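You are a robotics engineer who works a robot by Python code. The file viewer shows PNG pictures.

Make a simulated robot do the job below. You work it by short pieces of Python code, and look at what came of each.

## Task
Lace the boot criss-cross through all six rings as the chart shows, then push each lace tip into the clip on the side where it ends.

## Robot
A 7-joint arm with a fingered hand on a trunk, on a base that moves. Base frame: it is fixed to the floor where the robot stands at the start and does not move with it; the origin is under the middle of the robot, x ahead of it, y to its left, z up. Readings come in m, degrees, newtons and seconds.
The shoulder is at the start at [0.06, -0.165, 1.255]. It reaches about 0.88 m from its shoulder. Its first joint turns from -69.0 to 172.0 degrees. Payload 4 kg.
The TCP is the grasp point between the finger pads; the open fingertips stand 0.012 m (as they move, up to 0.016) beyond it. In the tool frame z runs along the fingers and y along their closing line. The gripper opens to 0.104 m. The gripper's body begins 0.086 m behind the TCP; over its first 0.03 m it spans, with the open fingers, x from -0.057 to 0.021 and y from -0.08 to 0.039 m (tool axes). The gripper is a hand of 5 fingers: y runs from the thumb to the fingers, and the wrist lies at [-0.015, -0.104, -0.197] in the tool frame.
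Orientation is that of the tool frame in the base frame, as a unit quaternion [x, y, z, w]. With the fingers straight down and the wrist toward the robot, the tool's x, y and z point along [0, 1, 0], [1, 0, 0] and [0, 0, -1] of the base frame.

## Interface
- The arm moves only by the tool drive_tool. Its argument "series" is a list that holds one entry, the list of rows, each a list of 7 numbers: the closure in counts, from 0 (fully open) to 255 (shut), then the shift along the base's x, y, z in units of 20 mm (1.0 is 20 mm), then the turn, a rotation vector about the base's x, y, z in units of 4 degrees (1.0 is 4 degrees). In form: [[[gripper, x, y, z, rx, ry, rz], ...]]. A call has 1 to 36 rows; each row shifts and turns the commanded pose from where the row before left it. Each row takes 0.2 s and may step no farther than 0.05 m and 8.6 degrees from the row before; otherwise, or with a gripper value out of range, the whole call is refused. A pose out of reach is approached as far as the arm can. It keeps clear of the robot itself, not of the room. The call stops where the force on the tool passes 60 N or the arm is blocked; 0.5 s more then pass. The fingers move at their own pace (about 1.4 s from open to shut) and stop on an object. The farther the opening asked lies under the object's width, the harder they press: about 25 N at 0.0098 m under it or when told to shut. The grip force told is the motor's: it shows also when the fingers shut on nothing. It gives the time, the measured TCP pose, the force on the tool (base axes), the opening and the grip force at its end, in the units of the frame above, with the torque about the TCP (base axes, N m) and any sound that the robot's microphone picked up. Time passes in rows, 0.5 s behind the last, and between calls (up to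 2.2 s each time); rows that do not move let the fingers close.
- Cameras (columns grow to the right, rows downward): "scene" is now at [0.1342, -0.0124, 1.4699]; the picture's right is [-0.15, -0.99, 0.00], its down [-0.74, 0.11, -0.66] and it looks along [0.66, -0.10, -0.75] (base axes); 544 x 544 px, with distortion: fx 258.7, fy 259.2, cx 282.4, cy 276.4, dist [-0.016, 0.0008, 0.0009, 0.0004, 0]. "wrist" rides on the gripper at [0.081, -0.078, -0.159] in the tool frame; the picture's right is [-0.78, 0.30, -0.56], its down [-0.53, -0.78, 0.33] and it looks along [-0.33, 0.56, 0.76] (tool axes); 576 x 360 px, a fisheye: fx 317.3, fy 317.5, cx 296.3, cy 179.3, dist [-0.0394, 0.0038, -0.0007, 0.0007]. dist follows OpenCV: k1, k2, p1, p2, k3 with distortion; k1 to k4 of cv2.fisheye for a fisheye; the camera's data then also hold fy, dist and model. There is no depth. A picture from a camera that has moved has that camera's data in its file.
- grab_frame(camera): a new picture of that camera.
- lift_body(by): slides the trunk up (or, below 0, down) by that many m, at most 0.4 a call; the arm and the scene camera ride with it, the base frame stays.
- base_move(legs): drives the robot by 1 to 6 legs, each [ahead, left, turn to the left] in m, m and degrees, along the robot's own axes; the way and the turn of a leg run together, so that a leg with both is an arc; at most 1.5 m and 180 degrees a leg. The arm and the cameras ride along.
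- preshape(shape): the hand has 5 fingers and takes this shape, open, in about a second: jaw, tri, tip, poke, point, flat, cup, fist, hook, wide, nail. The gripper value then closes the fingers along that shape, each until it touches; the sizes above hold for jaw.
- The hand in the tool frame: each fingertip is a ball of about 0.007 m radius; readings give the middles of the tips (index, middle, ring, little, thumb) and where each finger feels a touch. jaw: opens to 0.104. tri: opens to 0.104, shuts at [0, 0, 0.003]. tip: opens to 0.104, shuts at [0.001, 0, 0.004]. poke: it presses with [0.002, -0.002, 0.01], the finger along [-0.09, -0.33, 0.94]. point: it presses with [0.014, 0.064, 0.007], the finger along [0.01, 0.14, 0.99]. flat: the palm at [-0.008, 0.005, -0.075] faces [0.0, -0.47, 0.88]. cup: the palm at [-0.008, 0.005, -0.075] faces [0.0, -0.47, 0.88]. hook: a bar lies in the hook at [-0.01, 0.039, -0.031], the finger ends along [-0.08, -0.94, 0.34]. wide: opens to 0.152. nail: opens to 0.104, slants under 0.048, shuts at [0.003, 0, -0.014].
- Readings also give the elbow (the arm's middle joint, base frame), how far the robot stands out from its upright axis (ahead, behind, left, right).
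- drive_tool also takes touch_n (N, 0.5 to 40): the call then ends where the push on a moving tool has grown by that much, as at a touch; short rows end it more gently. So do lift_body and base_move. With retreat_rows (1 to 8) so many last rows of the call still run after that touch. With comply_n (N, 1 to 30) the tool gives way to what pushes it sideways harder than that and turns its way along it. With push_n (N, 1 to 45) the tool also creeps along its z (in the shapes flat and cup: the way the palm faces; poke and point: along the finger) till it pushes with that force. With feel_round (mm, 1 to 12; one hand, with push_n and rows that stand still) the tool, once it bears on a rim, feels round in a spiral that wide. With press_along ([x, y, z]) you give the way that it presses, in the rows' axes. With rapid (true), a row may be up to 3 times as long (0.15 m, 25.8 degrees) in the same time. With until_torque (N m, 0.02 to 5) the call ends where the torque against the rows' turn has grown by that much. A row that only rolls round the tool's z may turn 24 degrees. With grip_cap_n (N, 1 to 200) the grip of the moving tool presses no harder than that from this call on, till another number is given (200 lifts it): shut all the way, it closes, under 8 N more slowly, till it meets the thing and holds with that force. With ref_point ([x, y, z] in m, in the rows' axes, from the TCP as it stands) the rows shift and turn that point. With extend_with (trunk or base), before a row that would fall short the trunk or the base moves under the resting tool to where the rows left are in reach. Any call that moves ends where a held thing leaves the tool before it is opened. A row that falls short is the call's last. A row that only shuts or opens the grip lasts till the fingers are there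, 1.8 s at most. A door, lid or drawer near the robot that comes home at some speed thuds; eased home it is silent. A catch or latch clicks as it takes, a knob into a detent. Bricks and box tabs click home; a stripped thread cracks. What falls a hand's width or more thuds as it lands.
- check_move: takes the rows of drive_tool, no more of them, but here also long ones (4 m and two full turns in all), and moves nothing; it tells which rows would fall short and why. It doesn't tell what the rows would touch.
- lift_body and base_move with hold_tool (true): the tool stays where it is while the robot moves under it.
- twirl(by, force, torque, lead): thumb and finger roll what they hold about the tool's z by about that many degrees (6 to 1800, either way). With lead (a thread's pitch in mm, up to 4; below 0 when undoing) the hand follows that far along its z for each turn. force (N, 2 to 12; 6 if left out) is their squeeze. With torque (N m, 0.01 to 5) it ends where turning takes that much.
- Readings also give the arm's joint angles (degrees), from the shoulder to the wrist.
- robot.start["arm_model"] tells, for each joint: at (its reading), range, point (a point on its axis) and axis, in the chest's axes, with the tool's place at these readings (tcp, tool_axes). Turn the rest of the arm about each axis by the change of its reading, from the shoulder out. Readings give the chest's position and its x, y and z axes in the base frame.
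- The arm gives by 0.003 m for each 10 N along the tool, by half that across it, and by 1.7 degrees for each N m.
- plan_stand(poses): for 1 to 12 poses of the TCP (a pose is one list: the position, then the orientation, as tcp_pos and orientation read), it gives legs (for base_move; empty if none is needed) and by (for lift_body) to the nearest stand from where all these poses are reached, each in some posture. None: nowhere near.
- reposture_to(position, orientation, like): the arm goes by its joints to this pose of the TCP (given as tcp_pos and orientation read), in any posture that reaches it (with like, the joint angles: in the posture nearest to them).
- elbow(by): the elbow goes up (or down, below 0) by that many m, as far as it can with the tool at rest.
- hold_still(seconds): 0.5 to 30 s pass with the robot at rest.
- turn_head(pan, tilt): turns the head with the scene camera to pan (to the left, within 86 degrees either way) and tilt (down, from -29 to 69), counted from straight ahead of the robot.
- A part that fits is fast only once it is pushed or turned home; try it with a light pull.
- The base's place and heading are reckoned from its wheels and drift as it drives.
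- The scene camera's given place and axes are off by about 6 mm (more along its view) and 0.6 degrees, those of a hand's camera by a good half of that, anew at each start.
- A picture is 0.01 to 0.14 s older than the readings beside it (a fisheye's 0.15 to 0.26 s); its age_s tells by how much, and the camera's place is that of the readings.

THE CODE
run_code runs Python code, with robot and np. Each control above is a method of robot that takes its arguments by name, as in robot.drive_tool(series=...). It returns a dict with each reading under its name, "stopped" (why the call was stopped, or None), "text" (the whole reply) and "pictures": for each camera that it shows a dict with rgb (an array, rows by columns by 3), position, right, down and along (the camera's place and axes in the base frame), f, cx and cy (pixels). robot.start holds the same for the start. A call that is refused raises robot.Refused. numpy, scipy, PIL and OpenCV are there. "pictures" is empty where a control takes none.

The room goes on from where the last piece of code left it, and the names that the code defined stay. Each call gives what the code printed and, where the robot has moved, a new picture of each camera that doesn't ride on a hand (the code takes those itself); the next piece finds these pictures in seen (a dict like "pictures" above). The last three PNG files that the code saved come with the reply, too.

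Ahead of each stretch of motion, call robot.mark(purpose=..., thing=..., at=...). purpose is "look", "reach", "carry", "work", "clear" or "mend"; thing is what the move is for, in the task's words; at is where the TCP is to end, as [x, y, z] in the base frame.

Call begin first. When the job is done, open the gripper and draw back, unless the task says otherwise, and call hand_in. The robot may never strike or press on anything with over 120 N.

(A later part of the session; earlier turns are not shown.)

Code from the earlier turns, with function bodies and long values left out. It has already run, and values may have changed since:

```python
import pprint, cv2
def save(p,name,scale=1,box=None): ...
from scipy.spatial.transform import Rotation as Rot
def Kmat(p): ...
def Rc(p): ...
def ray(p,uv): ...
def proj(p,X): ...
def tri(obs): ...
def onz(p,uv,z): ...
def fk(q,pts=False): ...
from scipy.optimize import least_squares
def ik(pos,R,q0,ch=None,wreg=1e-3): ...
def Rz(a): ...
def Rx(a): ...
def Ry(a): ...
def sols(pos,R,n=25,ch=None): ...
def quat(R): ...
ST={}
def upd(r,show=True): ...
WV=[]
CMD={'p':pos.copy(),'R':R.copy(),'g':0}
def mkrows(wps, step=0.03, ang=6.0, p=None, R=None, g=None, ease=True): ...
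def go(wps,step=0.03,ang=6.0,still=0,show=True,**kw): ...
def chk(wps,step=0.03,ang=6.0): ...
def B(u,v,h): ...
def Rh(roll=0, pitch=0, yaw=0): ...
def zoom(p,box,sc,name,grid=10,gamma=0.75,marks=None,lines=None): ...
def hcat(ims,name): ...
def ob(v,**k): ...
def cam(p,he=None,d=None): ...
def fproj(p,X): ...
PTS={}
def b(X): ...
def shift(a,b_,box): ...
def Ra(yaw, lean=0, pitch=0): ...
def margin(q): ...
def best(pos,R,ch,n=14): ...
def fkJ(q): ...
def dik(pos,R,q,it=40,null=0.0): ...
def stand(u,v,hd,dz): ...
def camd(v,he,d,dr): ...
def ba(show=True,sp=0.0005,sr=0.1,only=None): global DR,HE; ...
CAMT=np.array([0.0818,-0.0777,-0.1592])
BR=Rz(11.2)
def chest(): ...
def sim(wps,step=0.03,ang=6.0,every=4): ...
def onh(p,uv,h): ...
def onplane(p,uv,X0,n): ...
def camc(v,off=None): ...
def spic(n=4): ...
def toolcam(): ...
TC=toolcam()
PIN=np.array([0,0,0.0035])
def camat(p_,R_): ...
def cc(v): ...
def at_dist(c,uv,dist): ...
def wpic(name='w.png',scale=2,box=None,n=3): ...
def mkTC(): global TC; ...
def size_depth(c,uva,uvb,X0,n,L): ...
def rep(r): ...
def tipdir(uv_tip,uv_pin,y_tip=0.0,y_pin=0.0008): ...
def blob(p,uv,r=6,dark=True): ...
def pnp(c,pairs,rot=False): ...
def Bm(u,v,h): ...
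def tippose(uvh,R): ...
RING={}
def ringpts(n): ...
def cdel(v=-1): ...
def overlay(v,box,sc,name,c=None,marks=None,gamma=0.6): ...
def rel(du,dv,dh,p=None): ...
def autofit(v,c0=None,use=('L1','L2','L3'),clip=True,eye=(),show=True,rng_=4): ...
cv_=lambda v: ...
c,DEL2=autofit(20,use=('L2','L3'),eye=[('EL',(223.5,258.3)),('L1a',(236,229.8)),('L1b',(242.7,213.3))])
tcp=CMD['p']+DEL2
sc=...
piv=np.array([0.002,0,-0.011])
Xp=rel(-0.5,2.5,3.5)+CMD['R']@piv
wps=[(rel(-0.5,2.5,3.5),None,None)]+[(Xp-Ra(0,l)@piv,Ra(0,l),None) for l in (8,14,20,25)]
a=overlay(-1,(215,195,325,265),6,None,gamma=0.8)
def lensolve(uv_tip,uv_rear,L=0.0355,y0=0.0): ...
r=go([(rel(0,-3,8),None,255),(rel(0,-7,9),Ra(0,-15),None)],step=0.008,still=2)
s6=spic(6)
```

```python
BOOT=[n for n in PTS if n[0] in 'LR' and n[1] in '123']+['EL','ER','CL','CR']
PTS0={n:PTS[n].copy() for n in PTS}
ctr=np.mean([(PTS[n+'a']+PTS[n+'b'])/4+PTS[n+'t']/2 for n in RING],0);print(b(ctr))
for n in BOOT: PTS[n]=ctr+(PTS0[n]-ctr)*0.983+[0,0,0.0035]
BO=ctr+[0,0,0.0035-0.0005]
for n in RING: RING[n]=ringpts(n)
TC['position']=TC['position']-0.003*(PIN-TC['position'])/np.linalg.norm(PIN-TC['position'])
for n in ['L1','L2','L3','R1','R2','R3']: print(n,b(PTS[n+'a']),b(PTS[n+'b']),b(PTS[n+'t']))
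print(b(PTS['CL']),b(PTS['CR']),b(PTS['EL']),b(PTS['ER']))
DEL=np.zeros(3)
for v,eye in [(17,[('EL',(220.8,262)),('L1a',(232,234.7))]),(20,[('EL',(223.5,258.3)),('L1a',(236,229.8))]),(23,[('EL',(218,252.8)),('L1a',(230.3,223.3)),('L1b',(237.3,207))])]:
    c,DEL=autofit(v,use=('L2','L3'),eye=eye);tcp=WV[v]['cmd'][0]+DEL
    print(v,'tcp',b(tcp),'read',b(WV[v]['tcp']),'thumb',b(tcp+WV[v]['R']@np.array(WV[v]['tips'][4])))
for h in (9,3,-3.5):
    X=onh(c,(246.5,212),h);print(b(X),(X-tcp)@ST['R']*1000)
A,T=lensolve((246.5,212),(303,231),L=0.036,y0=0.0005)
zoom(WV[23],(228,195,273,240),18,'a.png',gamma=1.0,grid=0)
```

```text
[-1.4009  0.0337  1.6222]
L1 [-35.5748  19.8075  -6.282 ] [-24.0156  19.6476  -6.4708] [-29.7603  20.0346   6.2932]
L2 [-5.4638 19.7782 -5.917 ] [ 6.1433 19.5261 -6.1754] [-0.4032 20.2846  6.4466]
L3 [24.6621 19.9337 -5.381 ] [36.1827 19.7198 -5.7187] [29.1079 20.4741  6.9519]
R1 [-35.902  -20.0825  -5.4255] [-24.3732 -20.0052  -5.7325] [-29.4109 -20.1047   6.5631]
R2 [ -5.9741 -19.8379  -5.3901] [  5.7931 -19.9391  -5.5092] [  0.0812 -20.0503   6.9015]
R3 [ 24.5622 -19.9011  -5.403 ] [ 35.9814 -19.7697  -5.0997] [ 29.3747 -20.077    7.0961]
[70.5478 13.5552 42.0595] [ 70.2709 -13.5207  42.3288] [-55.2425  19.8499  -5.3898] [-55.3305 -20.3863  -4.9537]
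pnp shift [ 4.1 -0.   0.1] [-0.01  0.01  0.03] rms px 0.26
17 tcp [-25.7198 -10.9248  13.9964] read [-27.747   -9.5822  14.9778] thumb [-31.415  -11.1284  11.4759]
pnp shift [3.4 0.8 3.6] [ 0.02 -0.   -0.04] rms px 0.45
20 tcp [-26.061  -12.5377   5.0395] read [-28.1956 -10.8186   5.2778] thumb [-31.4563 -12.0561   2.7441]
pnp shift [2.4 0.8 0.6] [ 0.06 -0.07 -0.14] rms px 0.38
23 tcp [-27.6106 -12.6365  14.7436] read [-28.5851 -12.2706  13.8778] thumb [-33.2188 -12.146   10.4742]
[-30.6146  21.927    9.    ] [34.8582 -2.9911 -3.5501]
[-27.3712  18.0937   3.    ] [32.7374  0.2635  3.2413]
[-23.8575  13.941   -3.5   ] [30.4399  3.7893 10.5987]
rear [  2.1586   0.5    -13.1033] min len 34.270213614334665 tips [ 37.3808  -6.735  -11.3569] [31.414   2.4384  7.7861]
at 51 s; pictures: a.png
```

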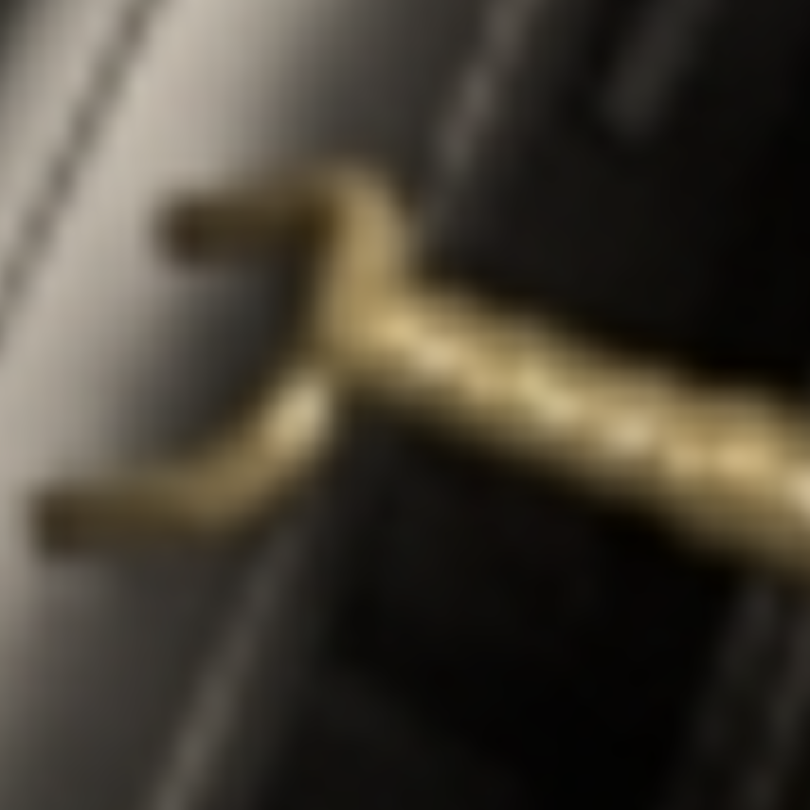

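```python
def ptpose(uvh,R,pt): return (Bm(*uvh)-DEL-R@np.array(pt),R,None)
pin=(0.002,0,-0.011)
print(b(CMD['p']+DEL+CMD['R']@np.array(pin)))
wps=[(rel(0,4,7),None,None),ptpose((-14,1,27),Ra(0,-15),pin),ptpose((-14,2,18),Ra(0,-18),pin)]
sim(wps,0.008)
r=go(wps,step=0.008,still=2);rep(r)
w=wpic(None);a=overlay(-1,(205,190,325,275),6,None,gamma=0.7)
r=go([(None,None,225)],still=3);rep(r)
w=wpic(None);hcat([a,overlay(-1,(205,190,325,275),6,None,gamma=0.7)],'a.png')
```

```text
[-27.6106  -7.8576  24.8511]
3 e0.0000 [-58 140   1 116  11 -39 122] tcp [-16.  -5.  16.] elb [-203.  -52.  509.] wr [-121.   32.  211.] cam [-94. 116. 149.]
5 e0.0000 [-61 142   2 116  12 -42 122] tcp [-16.  -4.   8.] elb [-189.  -40.  502.] wr [-121.   43.  200.] cam [-94. 123. 134.]
t 52.7 stop None p [0.7165, -0.0591, 0.9941] F [-0.1, 0.2, -1.1] w 0.0001 g 1.5 q [-61.6, 135.6, 7.2, 115.6, 14.6, -44.2, 112.7] elb [0.5357, -0.1547, 1.4758]
  err mm [ 2.6  1.  -0.1] deg [ 0.2  -0.19 -0.08]
    mean force: [-0.14, -0.07, -0.54]
    moment: [-0.02, -0.01, 0.03]
    width: 0.0001
    grasp_force: 1.5
    fingertips: [[0.0022, 0.0041, 0.0043], [-0.0078, -0.0037, -0.0506], [-0.0245, -0.0067, -0.0586], [-0.0356, -0.007, -0.0634], [0.0002, -0.0055, 0.004]]
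    touch: [[0.0026, 0.0018, -0.0108], -, -, -, [0.0009, -0.0016, -0.0043]]
WV 24 given-cmd [-0.3  1.2 -0.1]
t 54.3 stop None p [0.7164, -0.0592, 0.9942] F [0.3, 0.5, -0.4] w 0.0132 g 0.0 q [-61.6, 135.6, 7.1, 115.6, 14.6, -44.2, 112.7] elb [0.5357, -0.1547, 1.4758]
  err mm [ 2.5  0.9 -0. ] deg [ 0.2  -0.19 -0.08]
    mean force: [0.09, -0.02, 0.15]
    moment: [0.01, 0.03, 0.0]
    width: 0.0132
    grasp_force: 0.0
    fingertips: [[0.0007, 0.0129, 0.0045], [-0.0073, -0.0029, -0.047], [-0.0251, -0.0073, -0.0556], [-0.0364, -0.0081, -0.062], [-0.0002, -0.0139, 0.0028]]
WV 25 given-cmd [-0.4  1.1  0.1]
at 55 s; pictures: scene, a.png
```

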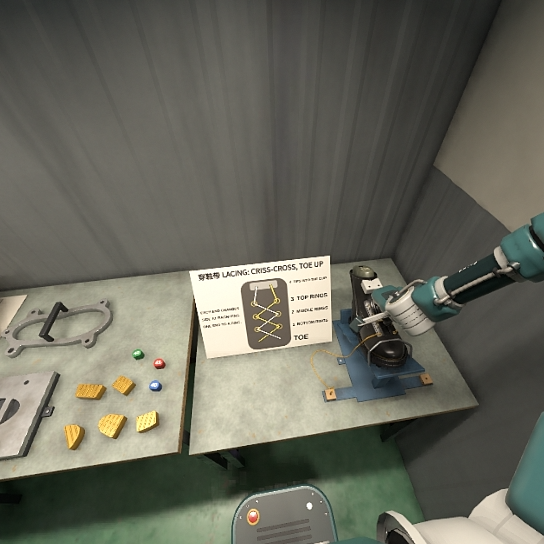

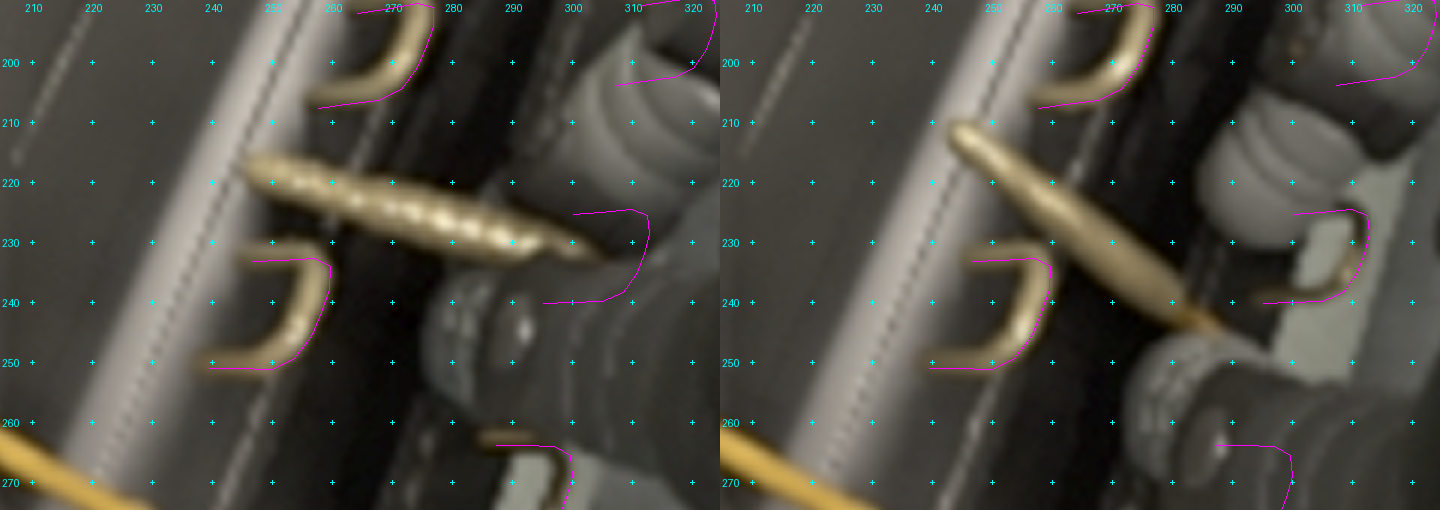

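```python
r=go([(rel(0,2,14),None,None),(rel(0,2,32),Ra(0,0),None)],step=0.012)
r=upd(robot.elbow(by=-0.14))
r=upd(robot.preshape(shape='nail'));CMD['g']=0;rep(r)
r=go([(None,None,222)],still=3);rep(r)
w=wpic()
overlay(-1,(195,170,345,310),7,'a.png',gamma=0.7)
```

```text
t 57.0 stop None p [0.7155, -0.0565, 1.0279] F [-0.5, 0.0, 0.6] w 0.0132 g 0.1 q [-48.2, 122.4, 2.6, 114.1, 18.0, -22.7, 105.9] elb [0.4732, -0.2218, 1.4831]
  err mm [2.  1.7 1.7] deg [ 0.07  0.09 -0.  ]
t 58.4 stop None p [0.7155, -0.0586, 1.0287] F [-1.0, 0.1, 0.4] w 0.0132 g 0.0 q [-64.3, 102.5, 32.8, 114.1, 41.3, -34.4, 65.2] elb [0.4154, -0.2751, 1.3951]
t 59.3 stop None p [0.7155, -0.0583, 1.0286] F [0.1, -0.3, -0.1] w 0.0924 g 0.0 q [-64.2, 102.5, 32.7, 114.1, 41.2, -34.2, 65.3] elb [0.4154, -0.2751, 1.3951]
    moment: [-0.03, -0.01, -0.02]
    width: 0.0924
    grasp_force: 0.0
    fingertips: [[-0.0003, 0.0582, 0.0021], [-0.0073, -0.0029, -0.047], [-0.0251, -0.0073, -0.0556], [-0.0364, -0.0081, -0.062], [-0.0008, -0.0591, 0.0025]]
t 62.1 stop None p [0.7156, -0.0583, 1.0286] F [-0.4, 0.1, -0.4] w 0.0143 g 0.1 q [-64.2, 102.5, 32.7, 114.1, 41.2, -34.2, 65.3] elb [0.4154, -0.2751, 1.3951]
  err mm [ 2.1 -0.1  2.4] deg [-0.02  0.16  0.08]
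    mean force: [0.05, 0.13, 0.06]
    moment: [-0.03, -0.02, 0.0]
    width: 0.0143
    grasp_force: 0.1
    fingertips: [[0.003, 0.0139, -0.014], [-0.0086, -0.0045, -0.0473], [-0.0251, -0.0073, -0.0556], [-0.0364, -0.0081, -0.062], [0.002, -0.0155, -0.016]]
WV 26 given-cmd [-0.7  1.2  0.4]
at 62 s; pictures: scene, w.png, a.png
```

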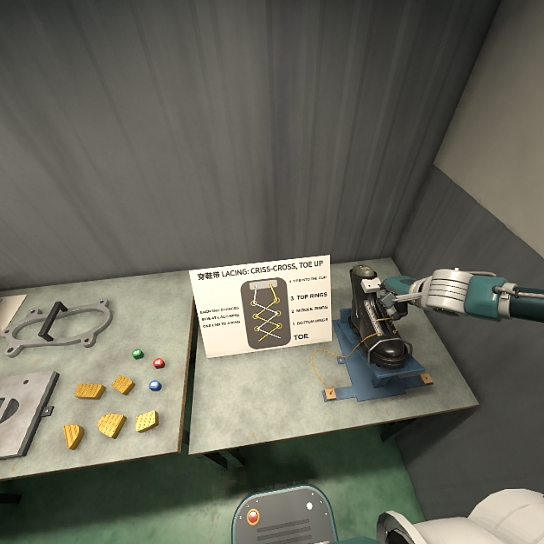

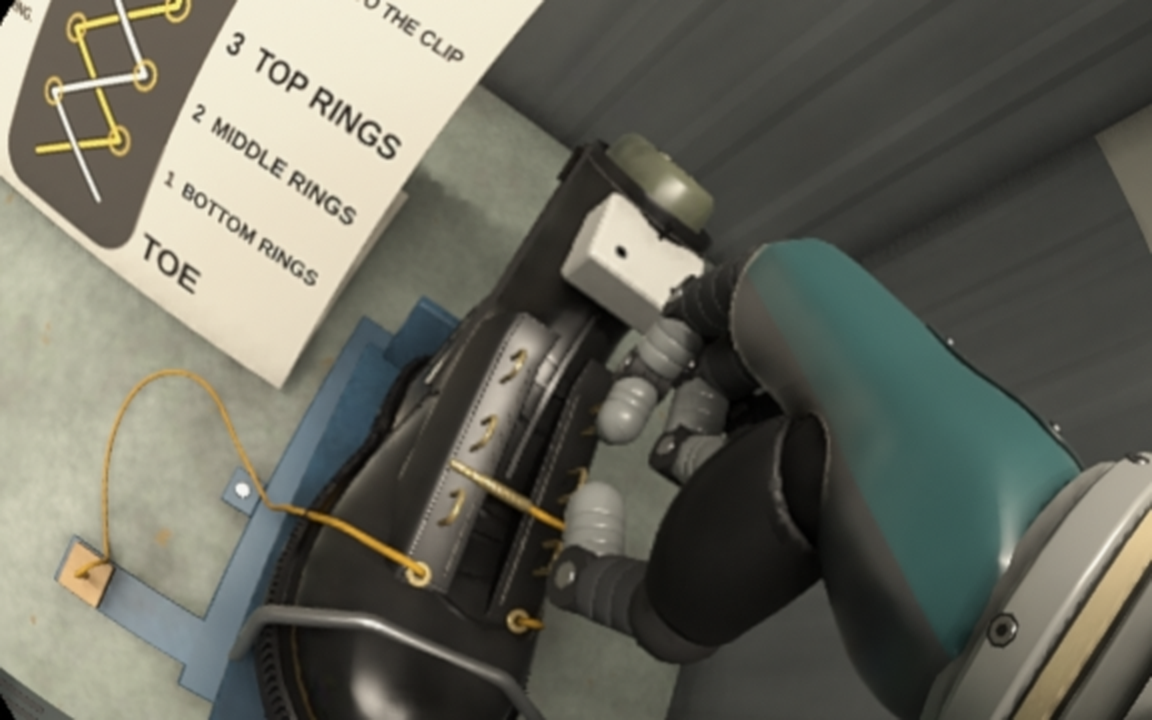

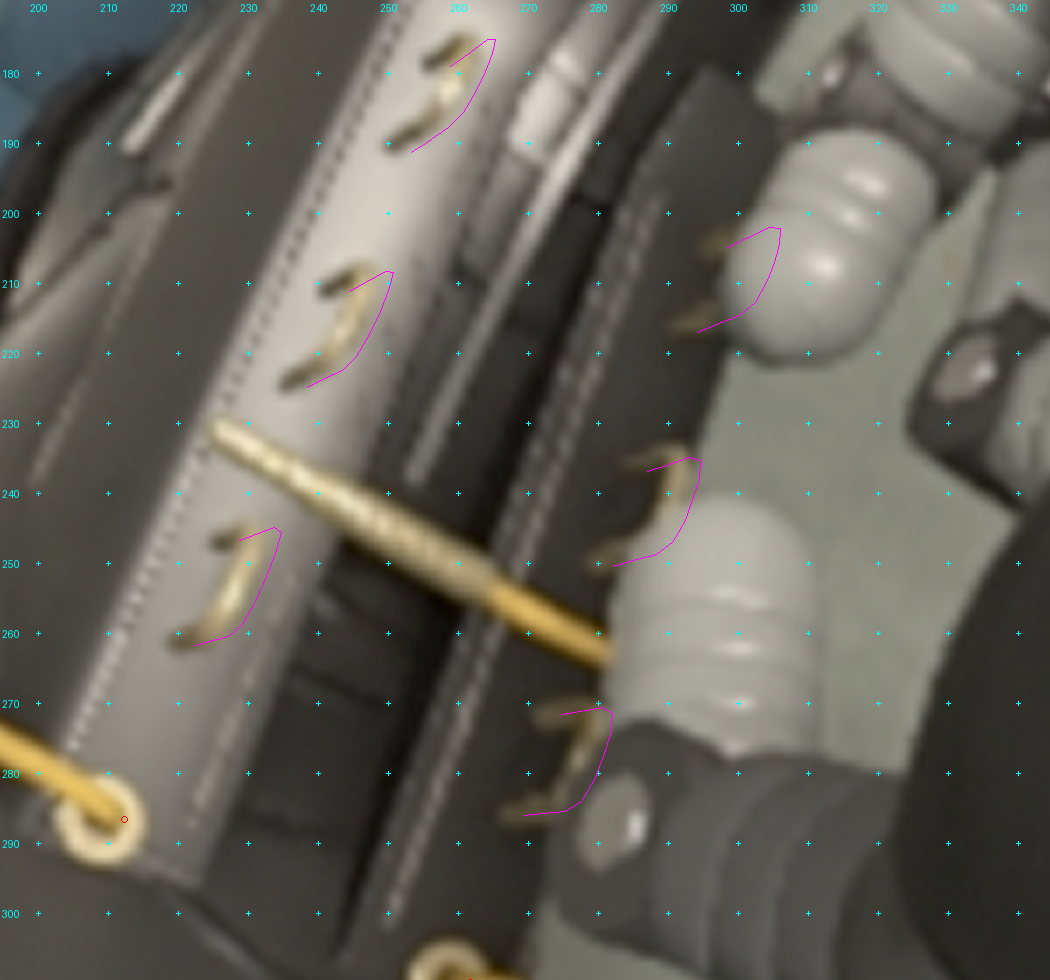

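```python
c,DEL=autofit(26,use=('L1','L2','L3'),clip=['CL'],eye=[('EL',(209,286.5)),('R1a',(267,286)),('R2a',(279,250)),('R3a',(291,216.3))])
print('tcp',b(CMD['p']+DEL))
T=onh(c,(224.7,229.8),-3.9);A=onh(c,(265,254.5),-3.7);print(b(T),b(A),np.linalg.norm(T-A))
print(fproj(TC,np.array(ST['r']['fingertips']))[[0,4]])
NP=np.array([0.0025,-0.0005,-0.015])
G=A+(T-A)*0.2;g_=b(G);print(g_)
robot.mark(purpose='mend',thing='the right lace tip',at=ptpose((g_[0],g_[1],1.5),Ra(0,0),NP)[0].tolist())
r=go([ptpose((g_[0],g_[1],7),Ra(0,0),NP)],step=0.012,still=2);rep(r)
w=wpic(None)
overlay(-1,(215,160,345,290),8,'a.png',gamma=0.7,marks=[fproj(TC,NP+[0,0,z])[0] for z in (0,0.005,0.0107)])
```

```text
pnp shift [ 3.4 -1.4  1. ] [ 0.02 -0.04 -0.11] rms px 0.35
tcp [-12.9434  -3.4709  40.5679]
[-13.8484  25.9052  -3.9   ] [-15.2476  -9.4112  -3.7   ] 0.03534465052324581
[[309.1108 210.651 ]
 [298.0597 254.9314]]
[-14.9678  -2.3479  -3.74  ]
t 63.7 stop None p [0.7139, -0.0591, 0.9794] F [-0.6, -0.7, 0.7] w 0.0143 g 0.1 q [-67.4, 112.3, 22.2, 109.5, 20.1, -26.7, 92.7] elb [0.4578, -0.2499, 1.4129]
  err mm [1.6 0.7 1.7] deg [-0.02  0.16  0.08]
    mean force: [0.18, 0.14, -0.14]
    moment: [0.0, -0.02, -0.03]
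    width: 0.0143
    grasp_force: 0.1
    fingertips: [[0.003, 0.0139, -0.014], [-0.0086, -0.0045, -0.0473], [-0.0251, -0.0073, -0.0556], [-0.0364, -0.0081, -0.062], [0.002, -0.0155, -0.016]]
WV 27 given-cmd [1.  1.2 0.3]
at 64 s; pictures: scene, a.png
```

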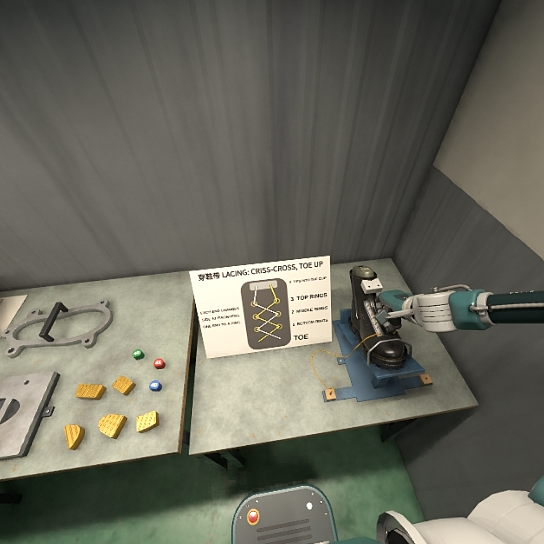

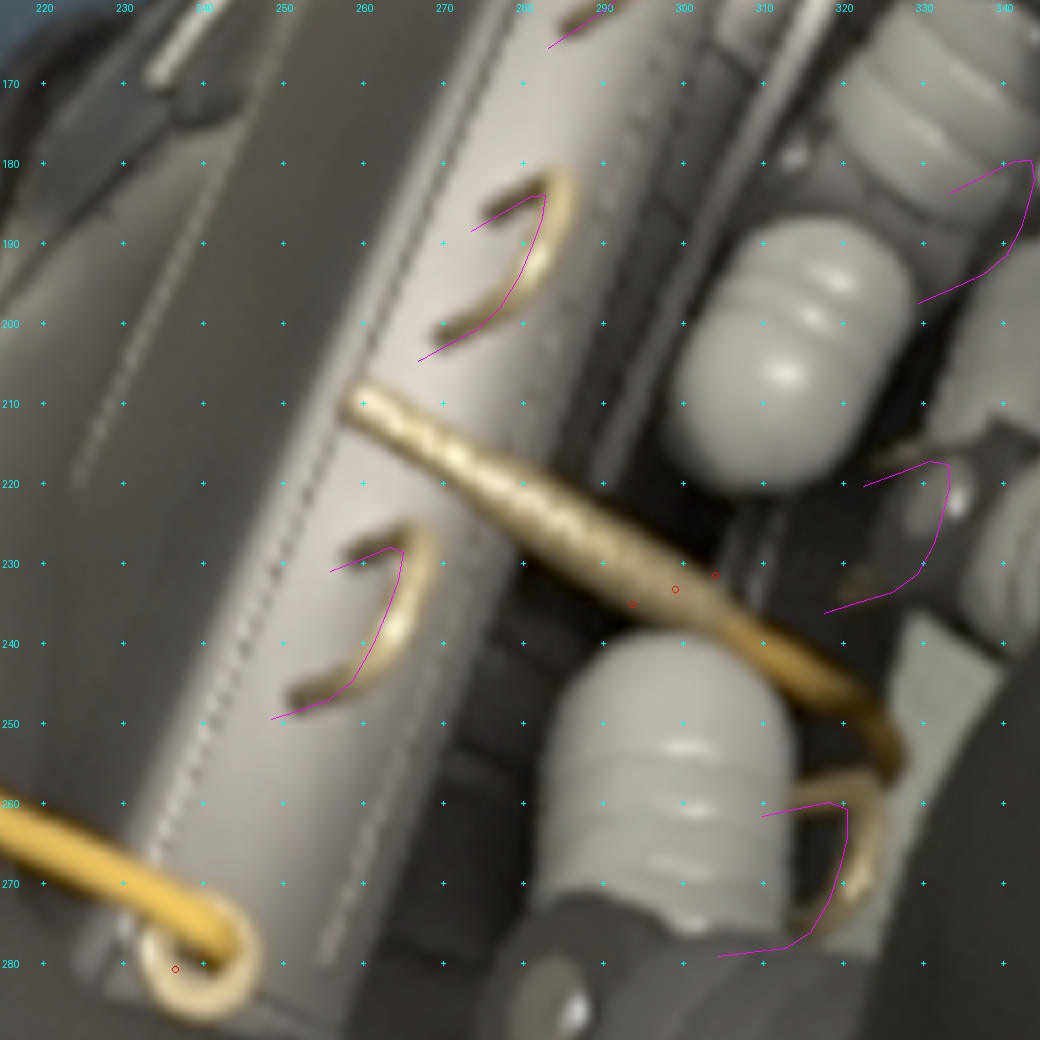

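```python
c,DEL=autofit(27,use=('L1','L2','L3'),clip=False,eye=[('EL',(239.8,279)),('R1a',(313,276))])
print('np',b(CMD['p']+DEL+ST['R']@NP))
T=onh(c,(258.3,208.5),-3.9);A=onh(c,(304.5,237),-3.7);print(b(T),b(A),np.linalg.norm(T-A))
G=A+(T-A)*0.2;g_=b(G)
def gotouch(wps,touch,step=0.003,**kw):
    p0=CMD['p'].copy();off=ST['p']-CMD['p']
    rows,p,R,g=mkrows(wps,step)
    r=upd(robot.drive_tool(series=[rows],touch_n=touch,**kw))
    if r['stopped']:
        print('  STOP',r['stopped']);CMD.update(p=ST['p']-OFFR,R=R,g=g)
    else: CMD.update(p=p,R=R,g=g)
    return r
OFFR=BR@np.array([0.0012,0.0007,0.0005])
r=gotouch([ptpose((g_[0],g_[1],5),Ra(0,0),NP),ptpose((g_[0],g_[1],-6),Ra(0,0),NP)],2.0,step=0.002);print(r['text'])
w=wpic(None)
c,DEL=autofit(-1,use=('L1','L2','L3'),clip=False)
print('np',b(CMD['p']+DEL+ST['R']@NP))
overlay(-1,(225,160,345,290),7,'a.png',gamma=0.7,marks=[fproj(TC,NP+[0,0,z])[0] for z in (0,0.005,0.0107)])
```

```text
pnp shift [ 2.2 -1.2 -1.3] [ 0.36 -0.15 -0.36] rms px 1.62
np [-16.1787  -2.2128   4.731 ]
[-14.1113  25.9129  -3.9   ] [-14.7662  -7.9937  -3.7   ] 0.03391356898174779
t 65.5 stop None p [0.7149, -0.0573, 0.9683] F [-0.2, 0.2, -0.9] w 0.0143 g 0.1 q [-66.3, 117.8, 16.3, 108.3, 11.0, -25.2, 106.7] elb [0.4811, -0.228, 1.4251]
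time_s: 65.5
tcp_pos: [0.7149, -0.0573, 0.9683]
orientation: [0.635, 0.772, -0.001, -0.001]
contact_force: [-0.2, 0.2, -0.9]
moment: [-0.04, -0.01, 0.01]
width: 0.0143
grasp_force: 0.1
shape: nail
fingertips: [[0.003, 0.0139, -0.014], [-0.0086, -0.0045, -0.0473], [-0.0251, -0.0073, -0.0556], [-0.0364, -0.0081, -0.062], [0.002, -0.0155, -0.016]]
joint angles: [-66.3, 117.8, 16.3, 108.3, 11.0, -25.2, 106.7]
elbow: [0.4811, -0.228, 1.4251]
joints allow a turn about the tool's z of: [40.0, -50.0]
trunk travel left (down, up): [-0.872, 0.038]
robot x, y, heading: [0.1771, 0.1759, 11.6]
stands out: [0.537, 0.24, 0.24, 0.546]
chest position: [0.1814, 0.1771, 1.3761]
chest axes: [[0.9804, 0.1971, -0.0021], [-0.1971, 0.9804, 0.0035], [0.0028, -0.003, 1.0]]
head pan, tilt: [-8.5, 48.3]
WV 28 given-cmd [-0.6  0.9  0.8]
pnp shift [ 2.1 -0.8  3. ] [ 0.   -0.03 -0.05] rms px 0.32
np [-14.7276  -0.8217  -1.7382]
at 66 s; pictures: scene, a.png
```

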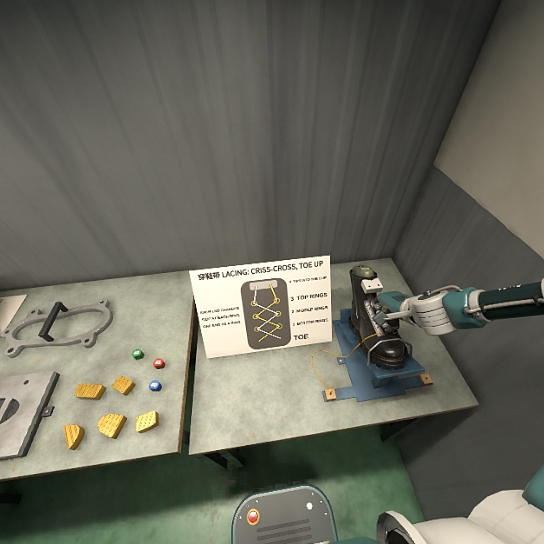

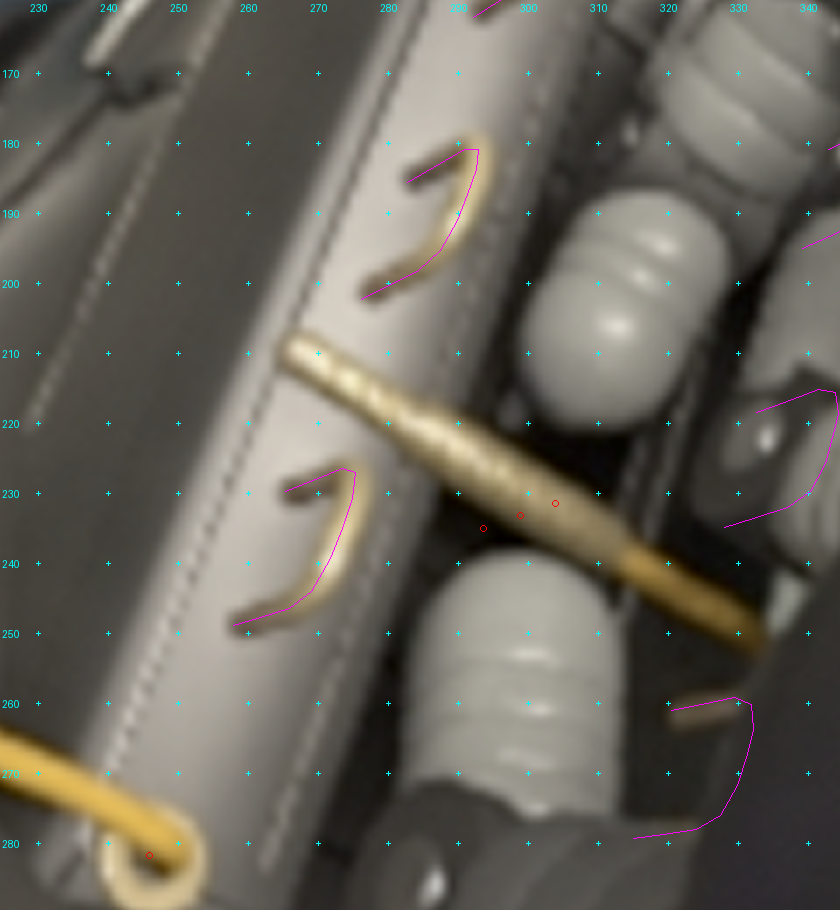

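```python
r=go([(rel(0.5,-1.5,2.2),None,None),(None,None,255)],still=4,grip_cap_n=3);rep(r)
w=wpic(None);a=overlay(-1,(245,180,345,270),7,None,gamma=0.7,marks=[fproj(TC,NP)[0]])
r=go([(rel(0,0,16),None,None)],step=0.006,still=2);rep(r)
w=wpic(None);hcat([a,overlay(-1,(245,180,345,270),7,None,gamma=0.7,marks=[fproj(TC,NP)[0]])],'a.png')
```

```text
t 67.4 stop None p [0.715, -0.0605, 0.9715] F [-0.2, 0.5, 1.8] w 0.0 g 2.7 q [-65.4, 117.8, 15.7, 108.2, 11.5, -24.8, 106.2] elb [0.4778, -0.2333, 1.4263]
  err mm [ 0.6 -0.6  2.4] deg [-0.02  0.16 -0.08]
    mean force: [0.13, -0.11, 0.24]
    moment: [-0.03, -0.02, 0.0]
    width: 0.0
    grasp_force: 2.7
    fingertips: [[0.0039, 0.0052, -0.0129], [-0.0092, -0.0036, -0.0531], [-0.0248, -0.0065, -0.0623], [-0.0358, -0.0071, -0.0653], [0.0019, -0.0106, -0.0159]]
    touch: [[0.003, 0.0002, -0.011], -, -, -, [0.002, -0.0032, -0.0114]]
WV 29 given-cmd [0.6 0.3 0.9]
t 68.8 stop None p [0.7159, -0.0601, 0.9874] F [0.1, 0.4, 0.1] w 0.0 g 3.1 q [-60.9, 118.2, 12.6, 110.0, 14.0, -24.7, 104.8] elb [0.4786, -0.2305, 1.4385]
  err mm [ 1.5 -0.2  2.3] deg [-0.02  0.16  0.08]
    mean force: [-0.03, -0.12, 0.24]
    moment: [0.05, 0.02, 0.01]
    width: 0.0
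    grasp_force: 3.1
    fingertips: [[0.0039, 0.0052, -0.0129], [-0.0092, -0.0036, -0.0531], [-0.0248, -0.0065, -0.0623], [-0.0358, -0.0071, -0.0653], [0.0016, -0.0104, -0.0148]]
    touch: [[0.0026, -0.0003, -0.0101], -, -, -, [0.0028, -0.0039, -0.0123]]
WV 30 given-cmd [-0.5  1.2 -0.8]
at 69 s; pictures: scene, a.png
```

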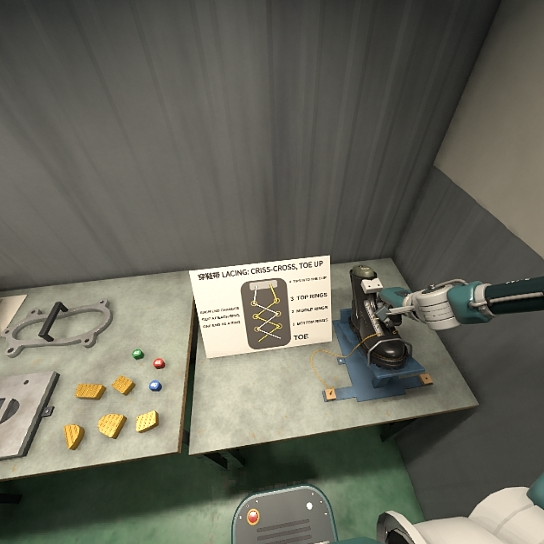

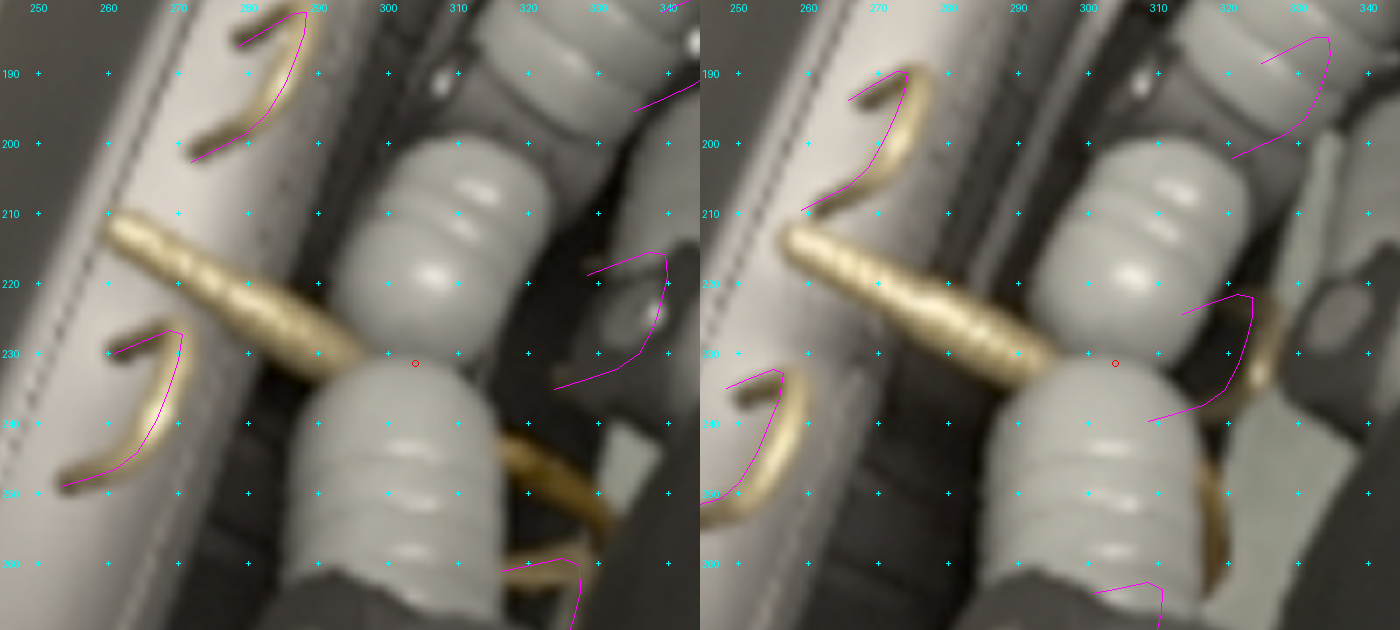

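```python
BIAS=BR@np.array([0.0028,-0.0017,0.0008])
def prior(v=-1):
    p=WV[v];return p['position']-p['R']@CAMT-p['cmd'][0]+BIAS
from scipy.ndimage import map_coordinates as mc
def dense(P): return np.vstack([np.linspace(P[i],P[i+1],3,endpoint=False) for i in range(len(P)-1)])
def locate(v=-1,use=('L1','L2','L3'),clip=(),eye=(),ps=0.0009,rs=0.12,win=5):
    global DEL
    p=WV[v];d0=prior(v);c0=cc(v);c0['position']=c0['position']+d0
    im=p['rgb'].astype(np.float32);br=((im[...,0]+im[...,1])/2-im[...,2])/(im.mean(2)+40)
    ridge=cv2.GaussianBlur(br,(0,0),1.0)-cv2.GaussianBlur(br,(0,0),3.0)
    sc_=lambda u0,dx,dy:mc(ridge,[u0[:,1]+dy,u0[:,0]+dx],order=1).mean()
    pairs=list(eye);gs=(0,0)
    if use:
        uv0=fproj(c0,np.vstack([dense(RING[n]) for n in use]))
        gs=max((sc_(uv0,dx,dy),dx,dy) for dx in np.arange(-win,win+.1,0.5) for dy in np.arange(-win,win+.1,0.5))[1:]
    for n in use:
        u0=fproj(c0,dense(RING[n]))
        s,dx,dy=max((sc_(u0,dx,dy),dx,dy) for dx in gs[0]+np.arange(-1.6,1.7,0.2) for dy in gs[1]+np.arange(-1.6,1.7,0.2))
        Xc=RING[n].mean(0);pairs.append((Xc,fproj(c0,Xc)[0]+[dx,dy]))
    for n in clip: pairs.append((n,blob(p,fproj(c0,PTS[n])[0]+gs)))
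    def mk(x):
        q=dict(c0);Rr=Rot.from_rotvec(x[3:]).as_matrix();tcp=p['cmd'][0]+d0;q['position']=tcp+Rr@(c0['position']-tcp)+x[:3]
        for k in ['right','down','along']: q[k]=Rr@c0[k]
        return q
    x=np.zeros(6);rms=0
    if pairs:
        X=np.array([PTS[n] if isinstance(n,str) else n for n,_ in pairs]);uv=np.array([u for _,u in pairs],float)
        x=least_squares(lambda x:np.r_[(fproj(mk(x),X)-uv).ravel()/0.5,x[:3]/ps,x[3:]/np.radians(rs)],x,x_scale=1e-3,loss='soft_l1',f_scale=2).x
        rms=np.sqrt(np.mean((fproj(mk(x),X)-uv)**2))
    DEL=d0+x[:3];p['c']=mk(x);p['DEL']=DEL.copy()
    print('DEL',np.round(DEL@BR*1000,1),'vs prior',np.round(x[:3]@BR*1000,1),'rms %.2f'%rms,'NP',np.round(b(p['cmd'][0]+DEL+p['R']@NP),1));return p['c']
c=locate(30)
def inhand(uv,y=-0.0018):
    T=onplane(TC,uv,np.array([0,y,0]),np.array([0,1.,0]));print('in hand',np.round(T*1000,1));return T
inhand((259.5,211.5));TT=inhand((256.5,212.8))
c29=locate(29);X=onh(c29,(259.5,211.5),-3.9);print(b(X),(X-WV[29]['cmd'][0]-DEL)@WV[29]['R']*1000)
c=locate(30)
```

```text
DEL [ 3.1 -0.5  0.5] vs prior [0.9 0.  0.5] rms 0.20 NP [-13.1  -2.   14.1]
in hand [ 30.3  -1.8 -10.2]
in hand [30.4 -1.8 -6.9]
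DEL [ 2.6 -1.6  1.9] vs prior [-0.8 -0.2  0.1] rms 0.37 NP [-13.7  -3.1  -0.6]
[-15.7103  25.2356  -3.9   ] [ 30.8142  -2.5538 -11.7123]
DEL [ 3.1 -0.5  0.5] vs prior [0.9 0.  0.5] rms 0.20 NP [-13.1  -2.   14.1]
at 69 s; pictures: none, as the robot has not moved
```

```python
TT=np.array([0.031,-0.0025,-0.0084])
robot.mark(purpose='work',thing='the right lace tip through the bottom left ring',at=ptpose((-29.8,40,-3),Ra(0,0),TT)[0].tolist())
wps=[ptpose((-20,15,14),Ra(0,-10),TT),ptpose((-29.8,13.5,7),Ra(0,-22),TT),ptpose((-29.8,14,0.5),Ra(0,-22),TT)]
r=go(wps,step=0.008,still=2);rep(r)
w=wpic(None);c=locate(-1)
TT2=inhand((256.5,212.8),-0.0025);print('tip',b(CMD['p']+DEL+ST['R']@TT2))
overlay(-1,(225,170,335,270),9,'a.png',c=c,gamma=0.7,marks=[(256.5,212.8)])
```

```text
t 70.7 stop None p [0.7041, -0.0742, 0.992] F [-0.7, 0.2, 0.3] w 0.0 g 2.6 q [-62.9, 130.1, 10.3, 117.3, 16.0, -50.0, 103.7] elb [0.5206, -0.1809, 1.4573]
  err mm [1.4 1.7 1.6] deg [-0.05  0.24 -0.17]
    mean force: [0.09, -0.14, 0.35]
    moment: [-0.01, 0.0, -0.01]
    width: 0.0
    grasp_force: 2.6
    fingertips: [[0.0056, 0.0051, -0.012], [-0.0092, -0.0036, -0.0531], [-0.0248, -0.0065, -0.0623], [-0.0371, -0.0071, -0.0672], [0.0016, -0.0104, -0.0148]]
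    touch: [[0.0019, -0.001, -0.0095], -, -, -, [0.0029, -0.0039, -0.0101]]
WV 31 given-cmd [0.7 1.6 0.1]
DEL [ 2.4 -1.4  1.2] vs prior [-1.1 -1.3  0.3] rms 0.48 NP [-28.5 -10.8  18. ]
in hand [30.9 -2.5 -8.3]
tip [-30.4561  13.0718   1.1531]
at 71 s; pictures: scene, a.png
```

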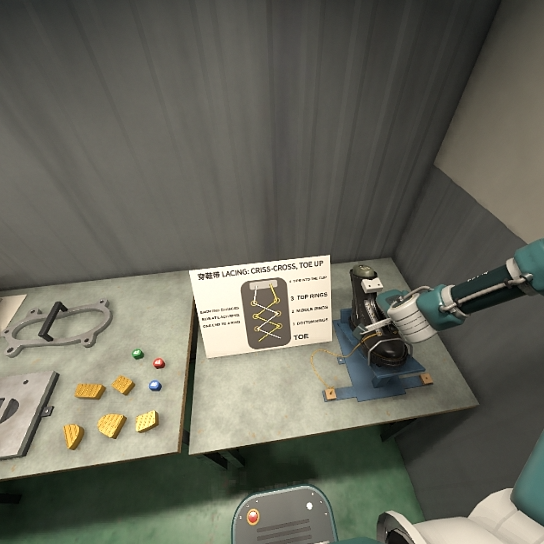

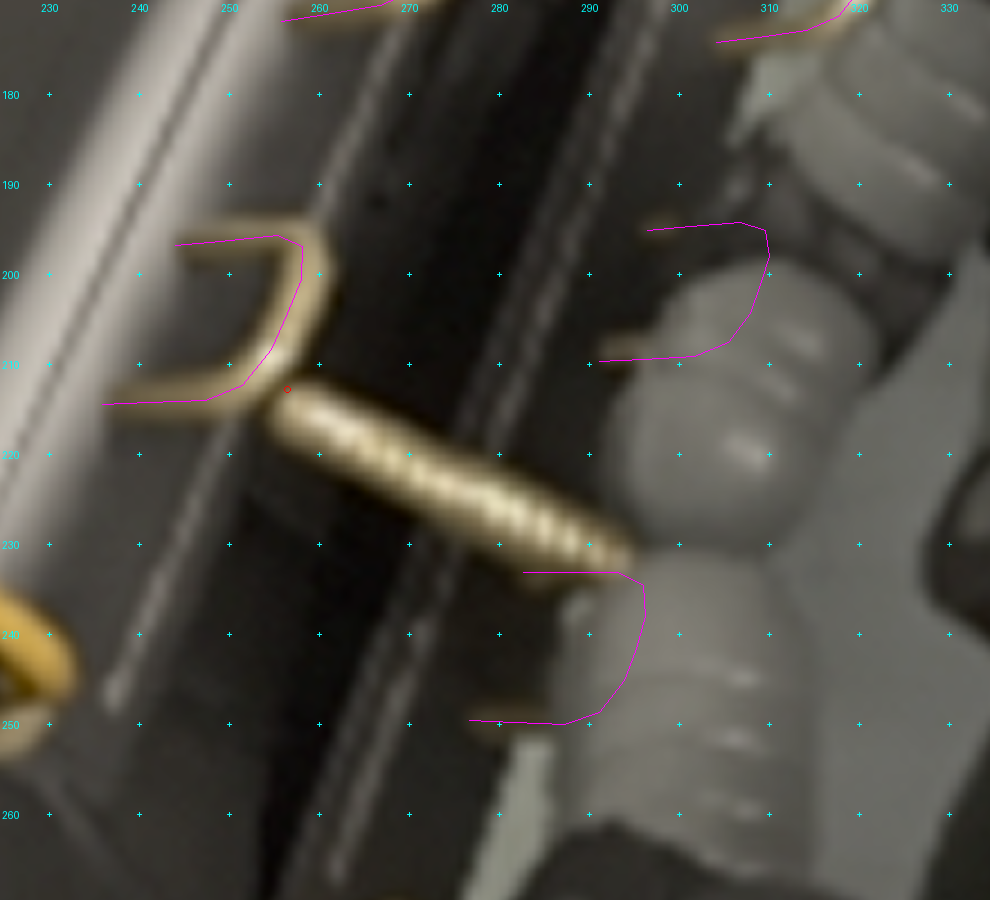

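```python
TT=inhand((255,214.2),-0.0025);print('tip',b(CMD['p']+DEL+ST['R']@TT))
r=go([ptpose((-29.8,19,-1),Ra(0,-20),TT),ptpose((-29.8,25,-1.5),Ra(0,-14),TT)],step=0.004,still=1);rep(r)
w=wpic(None);c=locate(-1,use=('L2','L3'))
print('tip',b(CMD['p']+DEL+ST['R']@TT))
zoom(w,(235,180,325,260),10,'a.png',gamma=0.8,marks=[(255,214.2)])
```

```text
in hand [30.6 -2.5 -5.8]
tip [-30.4691  11.7933  -1.0235]
t 71.9 stop None p [0.701, -0.0631, 0.9868] F [0.8, -0.1, -1.0] w 0.0 g 2.6 q [-62.3, 126.3, 10.8, 116.3, 13.8, -42.6, 105.8] elb [0.5108, -0.1978, 1.4566]
  err mm [0.1 0.2 1.2] deg [-0.06  0.2  -0.19]
    moment: [0.02, -0.02, 0.01]
    width: 0.0
    grasp_force: 2.6
    fingertips: [[0.0056, 0.0051, -0.012], [-0.0092, -0.0036, -0.0531], [-0.0248, -0.0065, -0.0623], [-0.0371, -0.0071, -0.0672], [0.0016, -0.0104, -0.0148]]
    touch: [[0.0022, -0.0006, -0.0089], -, -, -, [0.0025, -0.0042, -0.01]]
WV 32 given-cmd [0.4 0.1 0.8]
DEL [ 1.1 -1.8  0.8] vs prior [-2.2 -0.2 -0.8] rms 0.47 NP [-29.1  -0.5  13.8]
tip [-31.0669  24.5645  -1.8946]
at 72 s; pictures: scene, a.png
```

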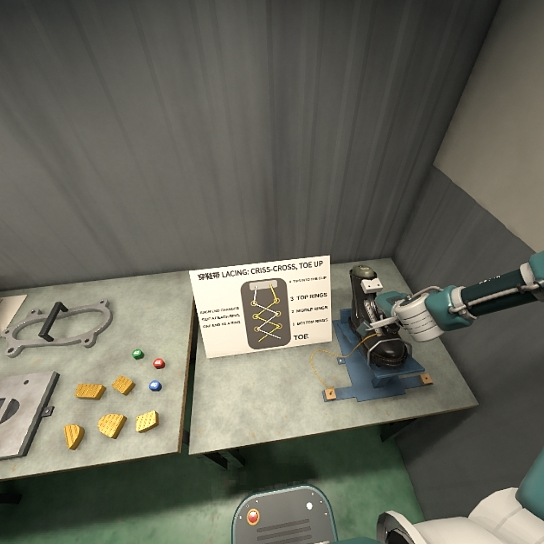

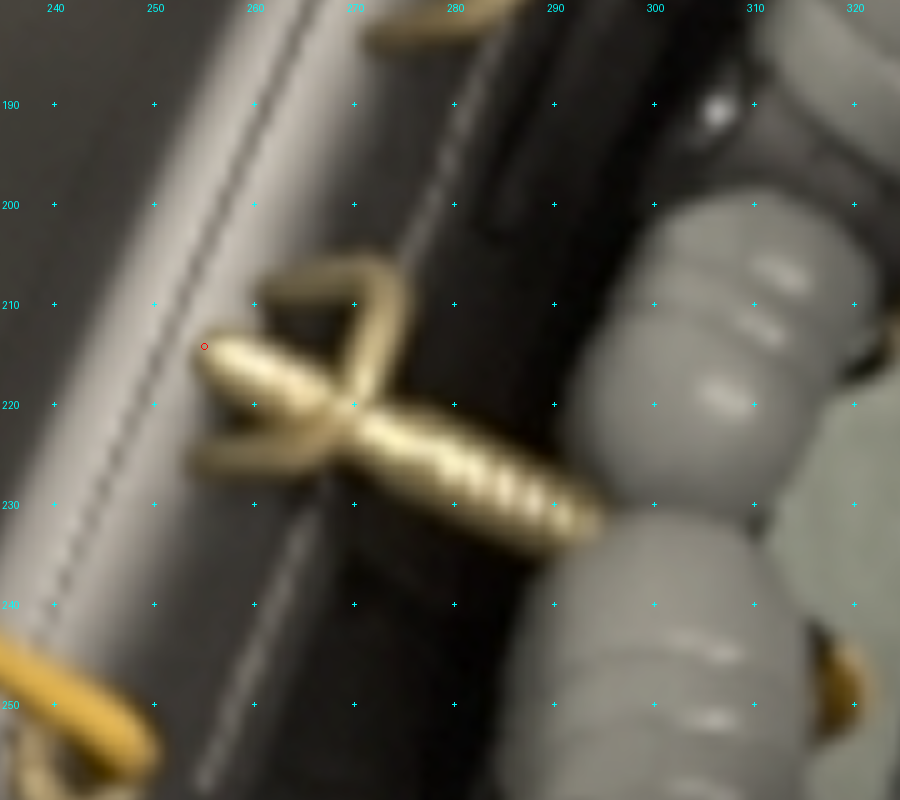

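```python
PN=np.array([0.0023,-0.0022,-0.0095])
print(b(CMD['p']+DEL+ST['R']@PN))
r=gotouch([ptpose((-29.8,3,4.5),Ra(0,-6),PN),ptpose((-29.8,8,1),Ra(0,1),PN),ptpose((-29.8,14,-1),Ra(0,4),PN)],2.0,step=0.003);rep(r)
w=wpic(None);c=locate(-1,use=('L2','L3'))
print('pin',b(CMD['p']+DEL+ST['R']@PN))
overlay(-1,(235,170,335,270),9,'a.png',c=c,gamma=0.8,marks=[(255,214.2)])
```

```text
[-30.8151  -1.9721   8.5181]
t 74.2 stop stopped in row 9: the force on the tool changed by as much as was asked; the commanded pose now lies on the row's line, as far along as the tool got p [0.7007, -0.0489, 0.9784] F [-0.1, -0.5, -0.8] w 0.0 g 2.7 q [-62.8, 116.2, 13.9, 111.6, 10.5, -24.8, 107.6] elb [0.473, -0.2369, 1.4328]
  STOP stopped in row 9: the force on the tool changed by as much as was asked; the commanded pose now lies on the row's line, as far along as the tool got
    moment: [0.03, -0.01, -0.03]
    width: 0.0
    grasp_force: 2.7
    fingertips: [[0.0056, 0.0051, -0.012], [-0.0092, -0.0036, -0.0531], [-0.0248, -0.0065, -0.0623], [-0.0371, -0.0071, -0.0672], [0.0016, -0.0104, -0.0148]]
    touch: [[0.0038, 0.0, -0.0097], -, -, -, [0.0018, -0.0046, -0.0094]]
WV 33 given-cmd [ 0.1  1.6 -0.3]
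DEL [2.7 0.2 0.5] vs prior [-0.2  0.3  0. ] rms 0.36 NP [-26.1  10.8   6.8]
pin [-27.8067  10.8205   1.324 ]
at 74 s; pictures: scene, a.png
```

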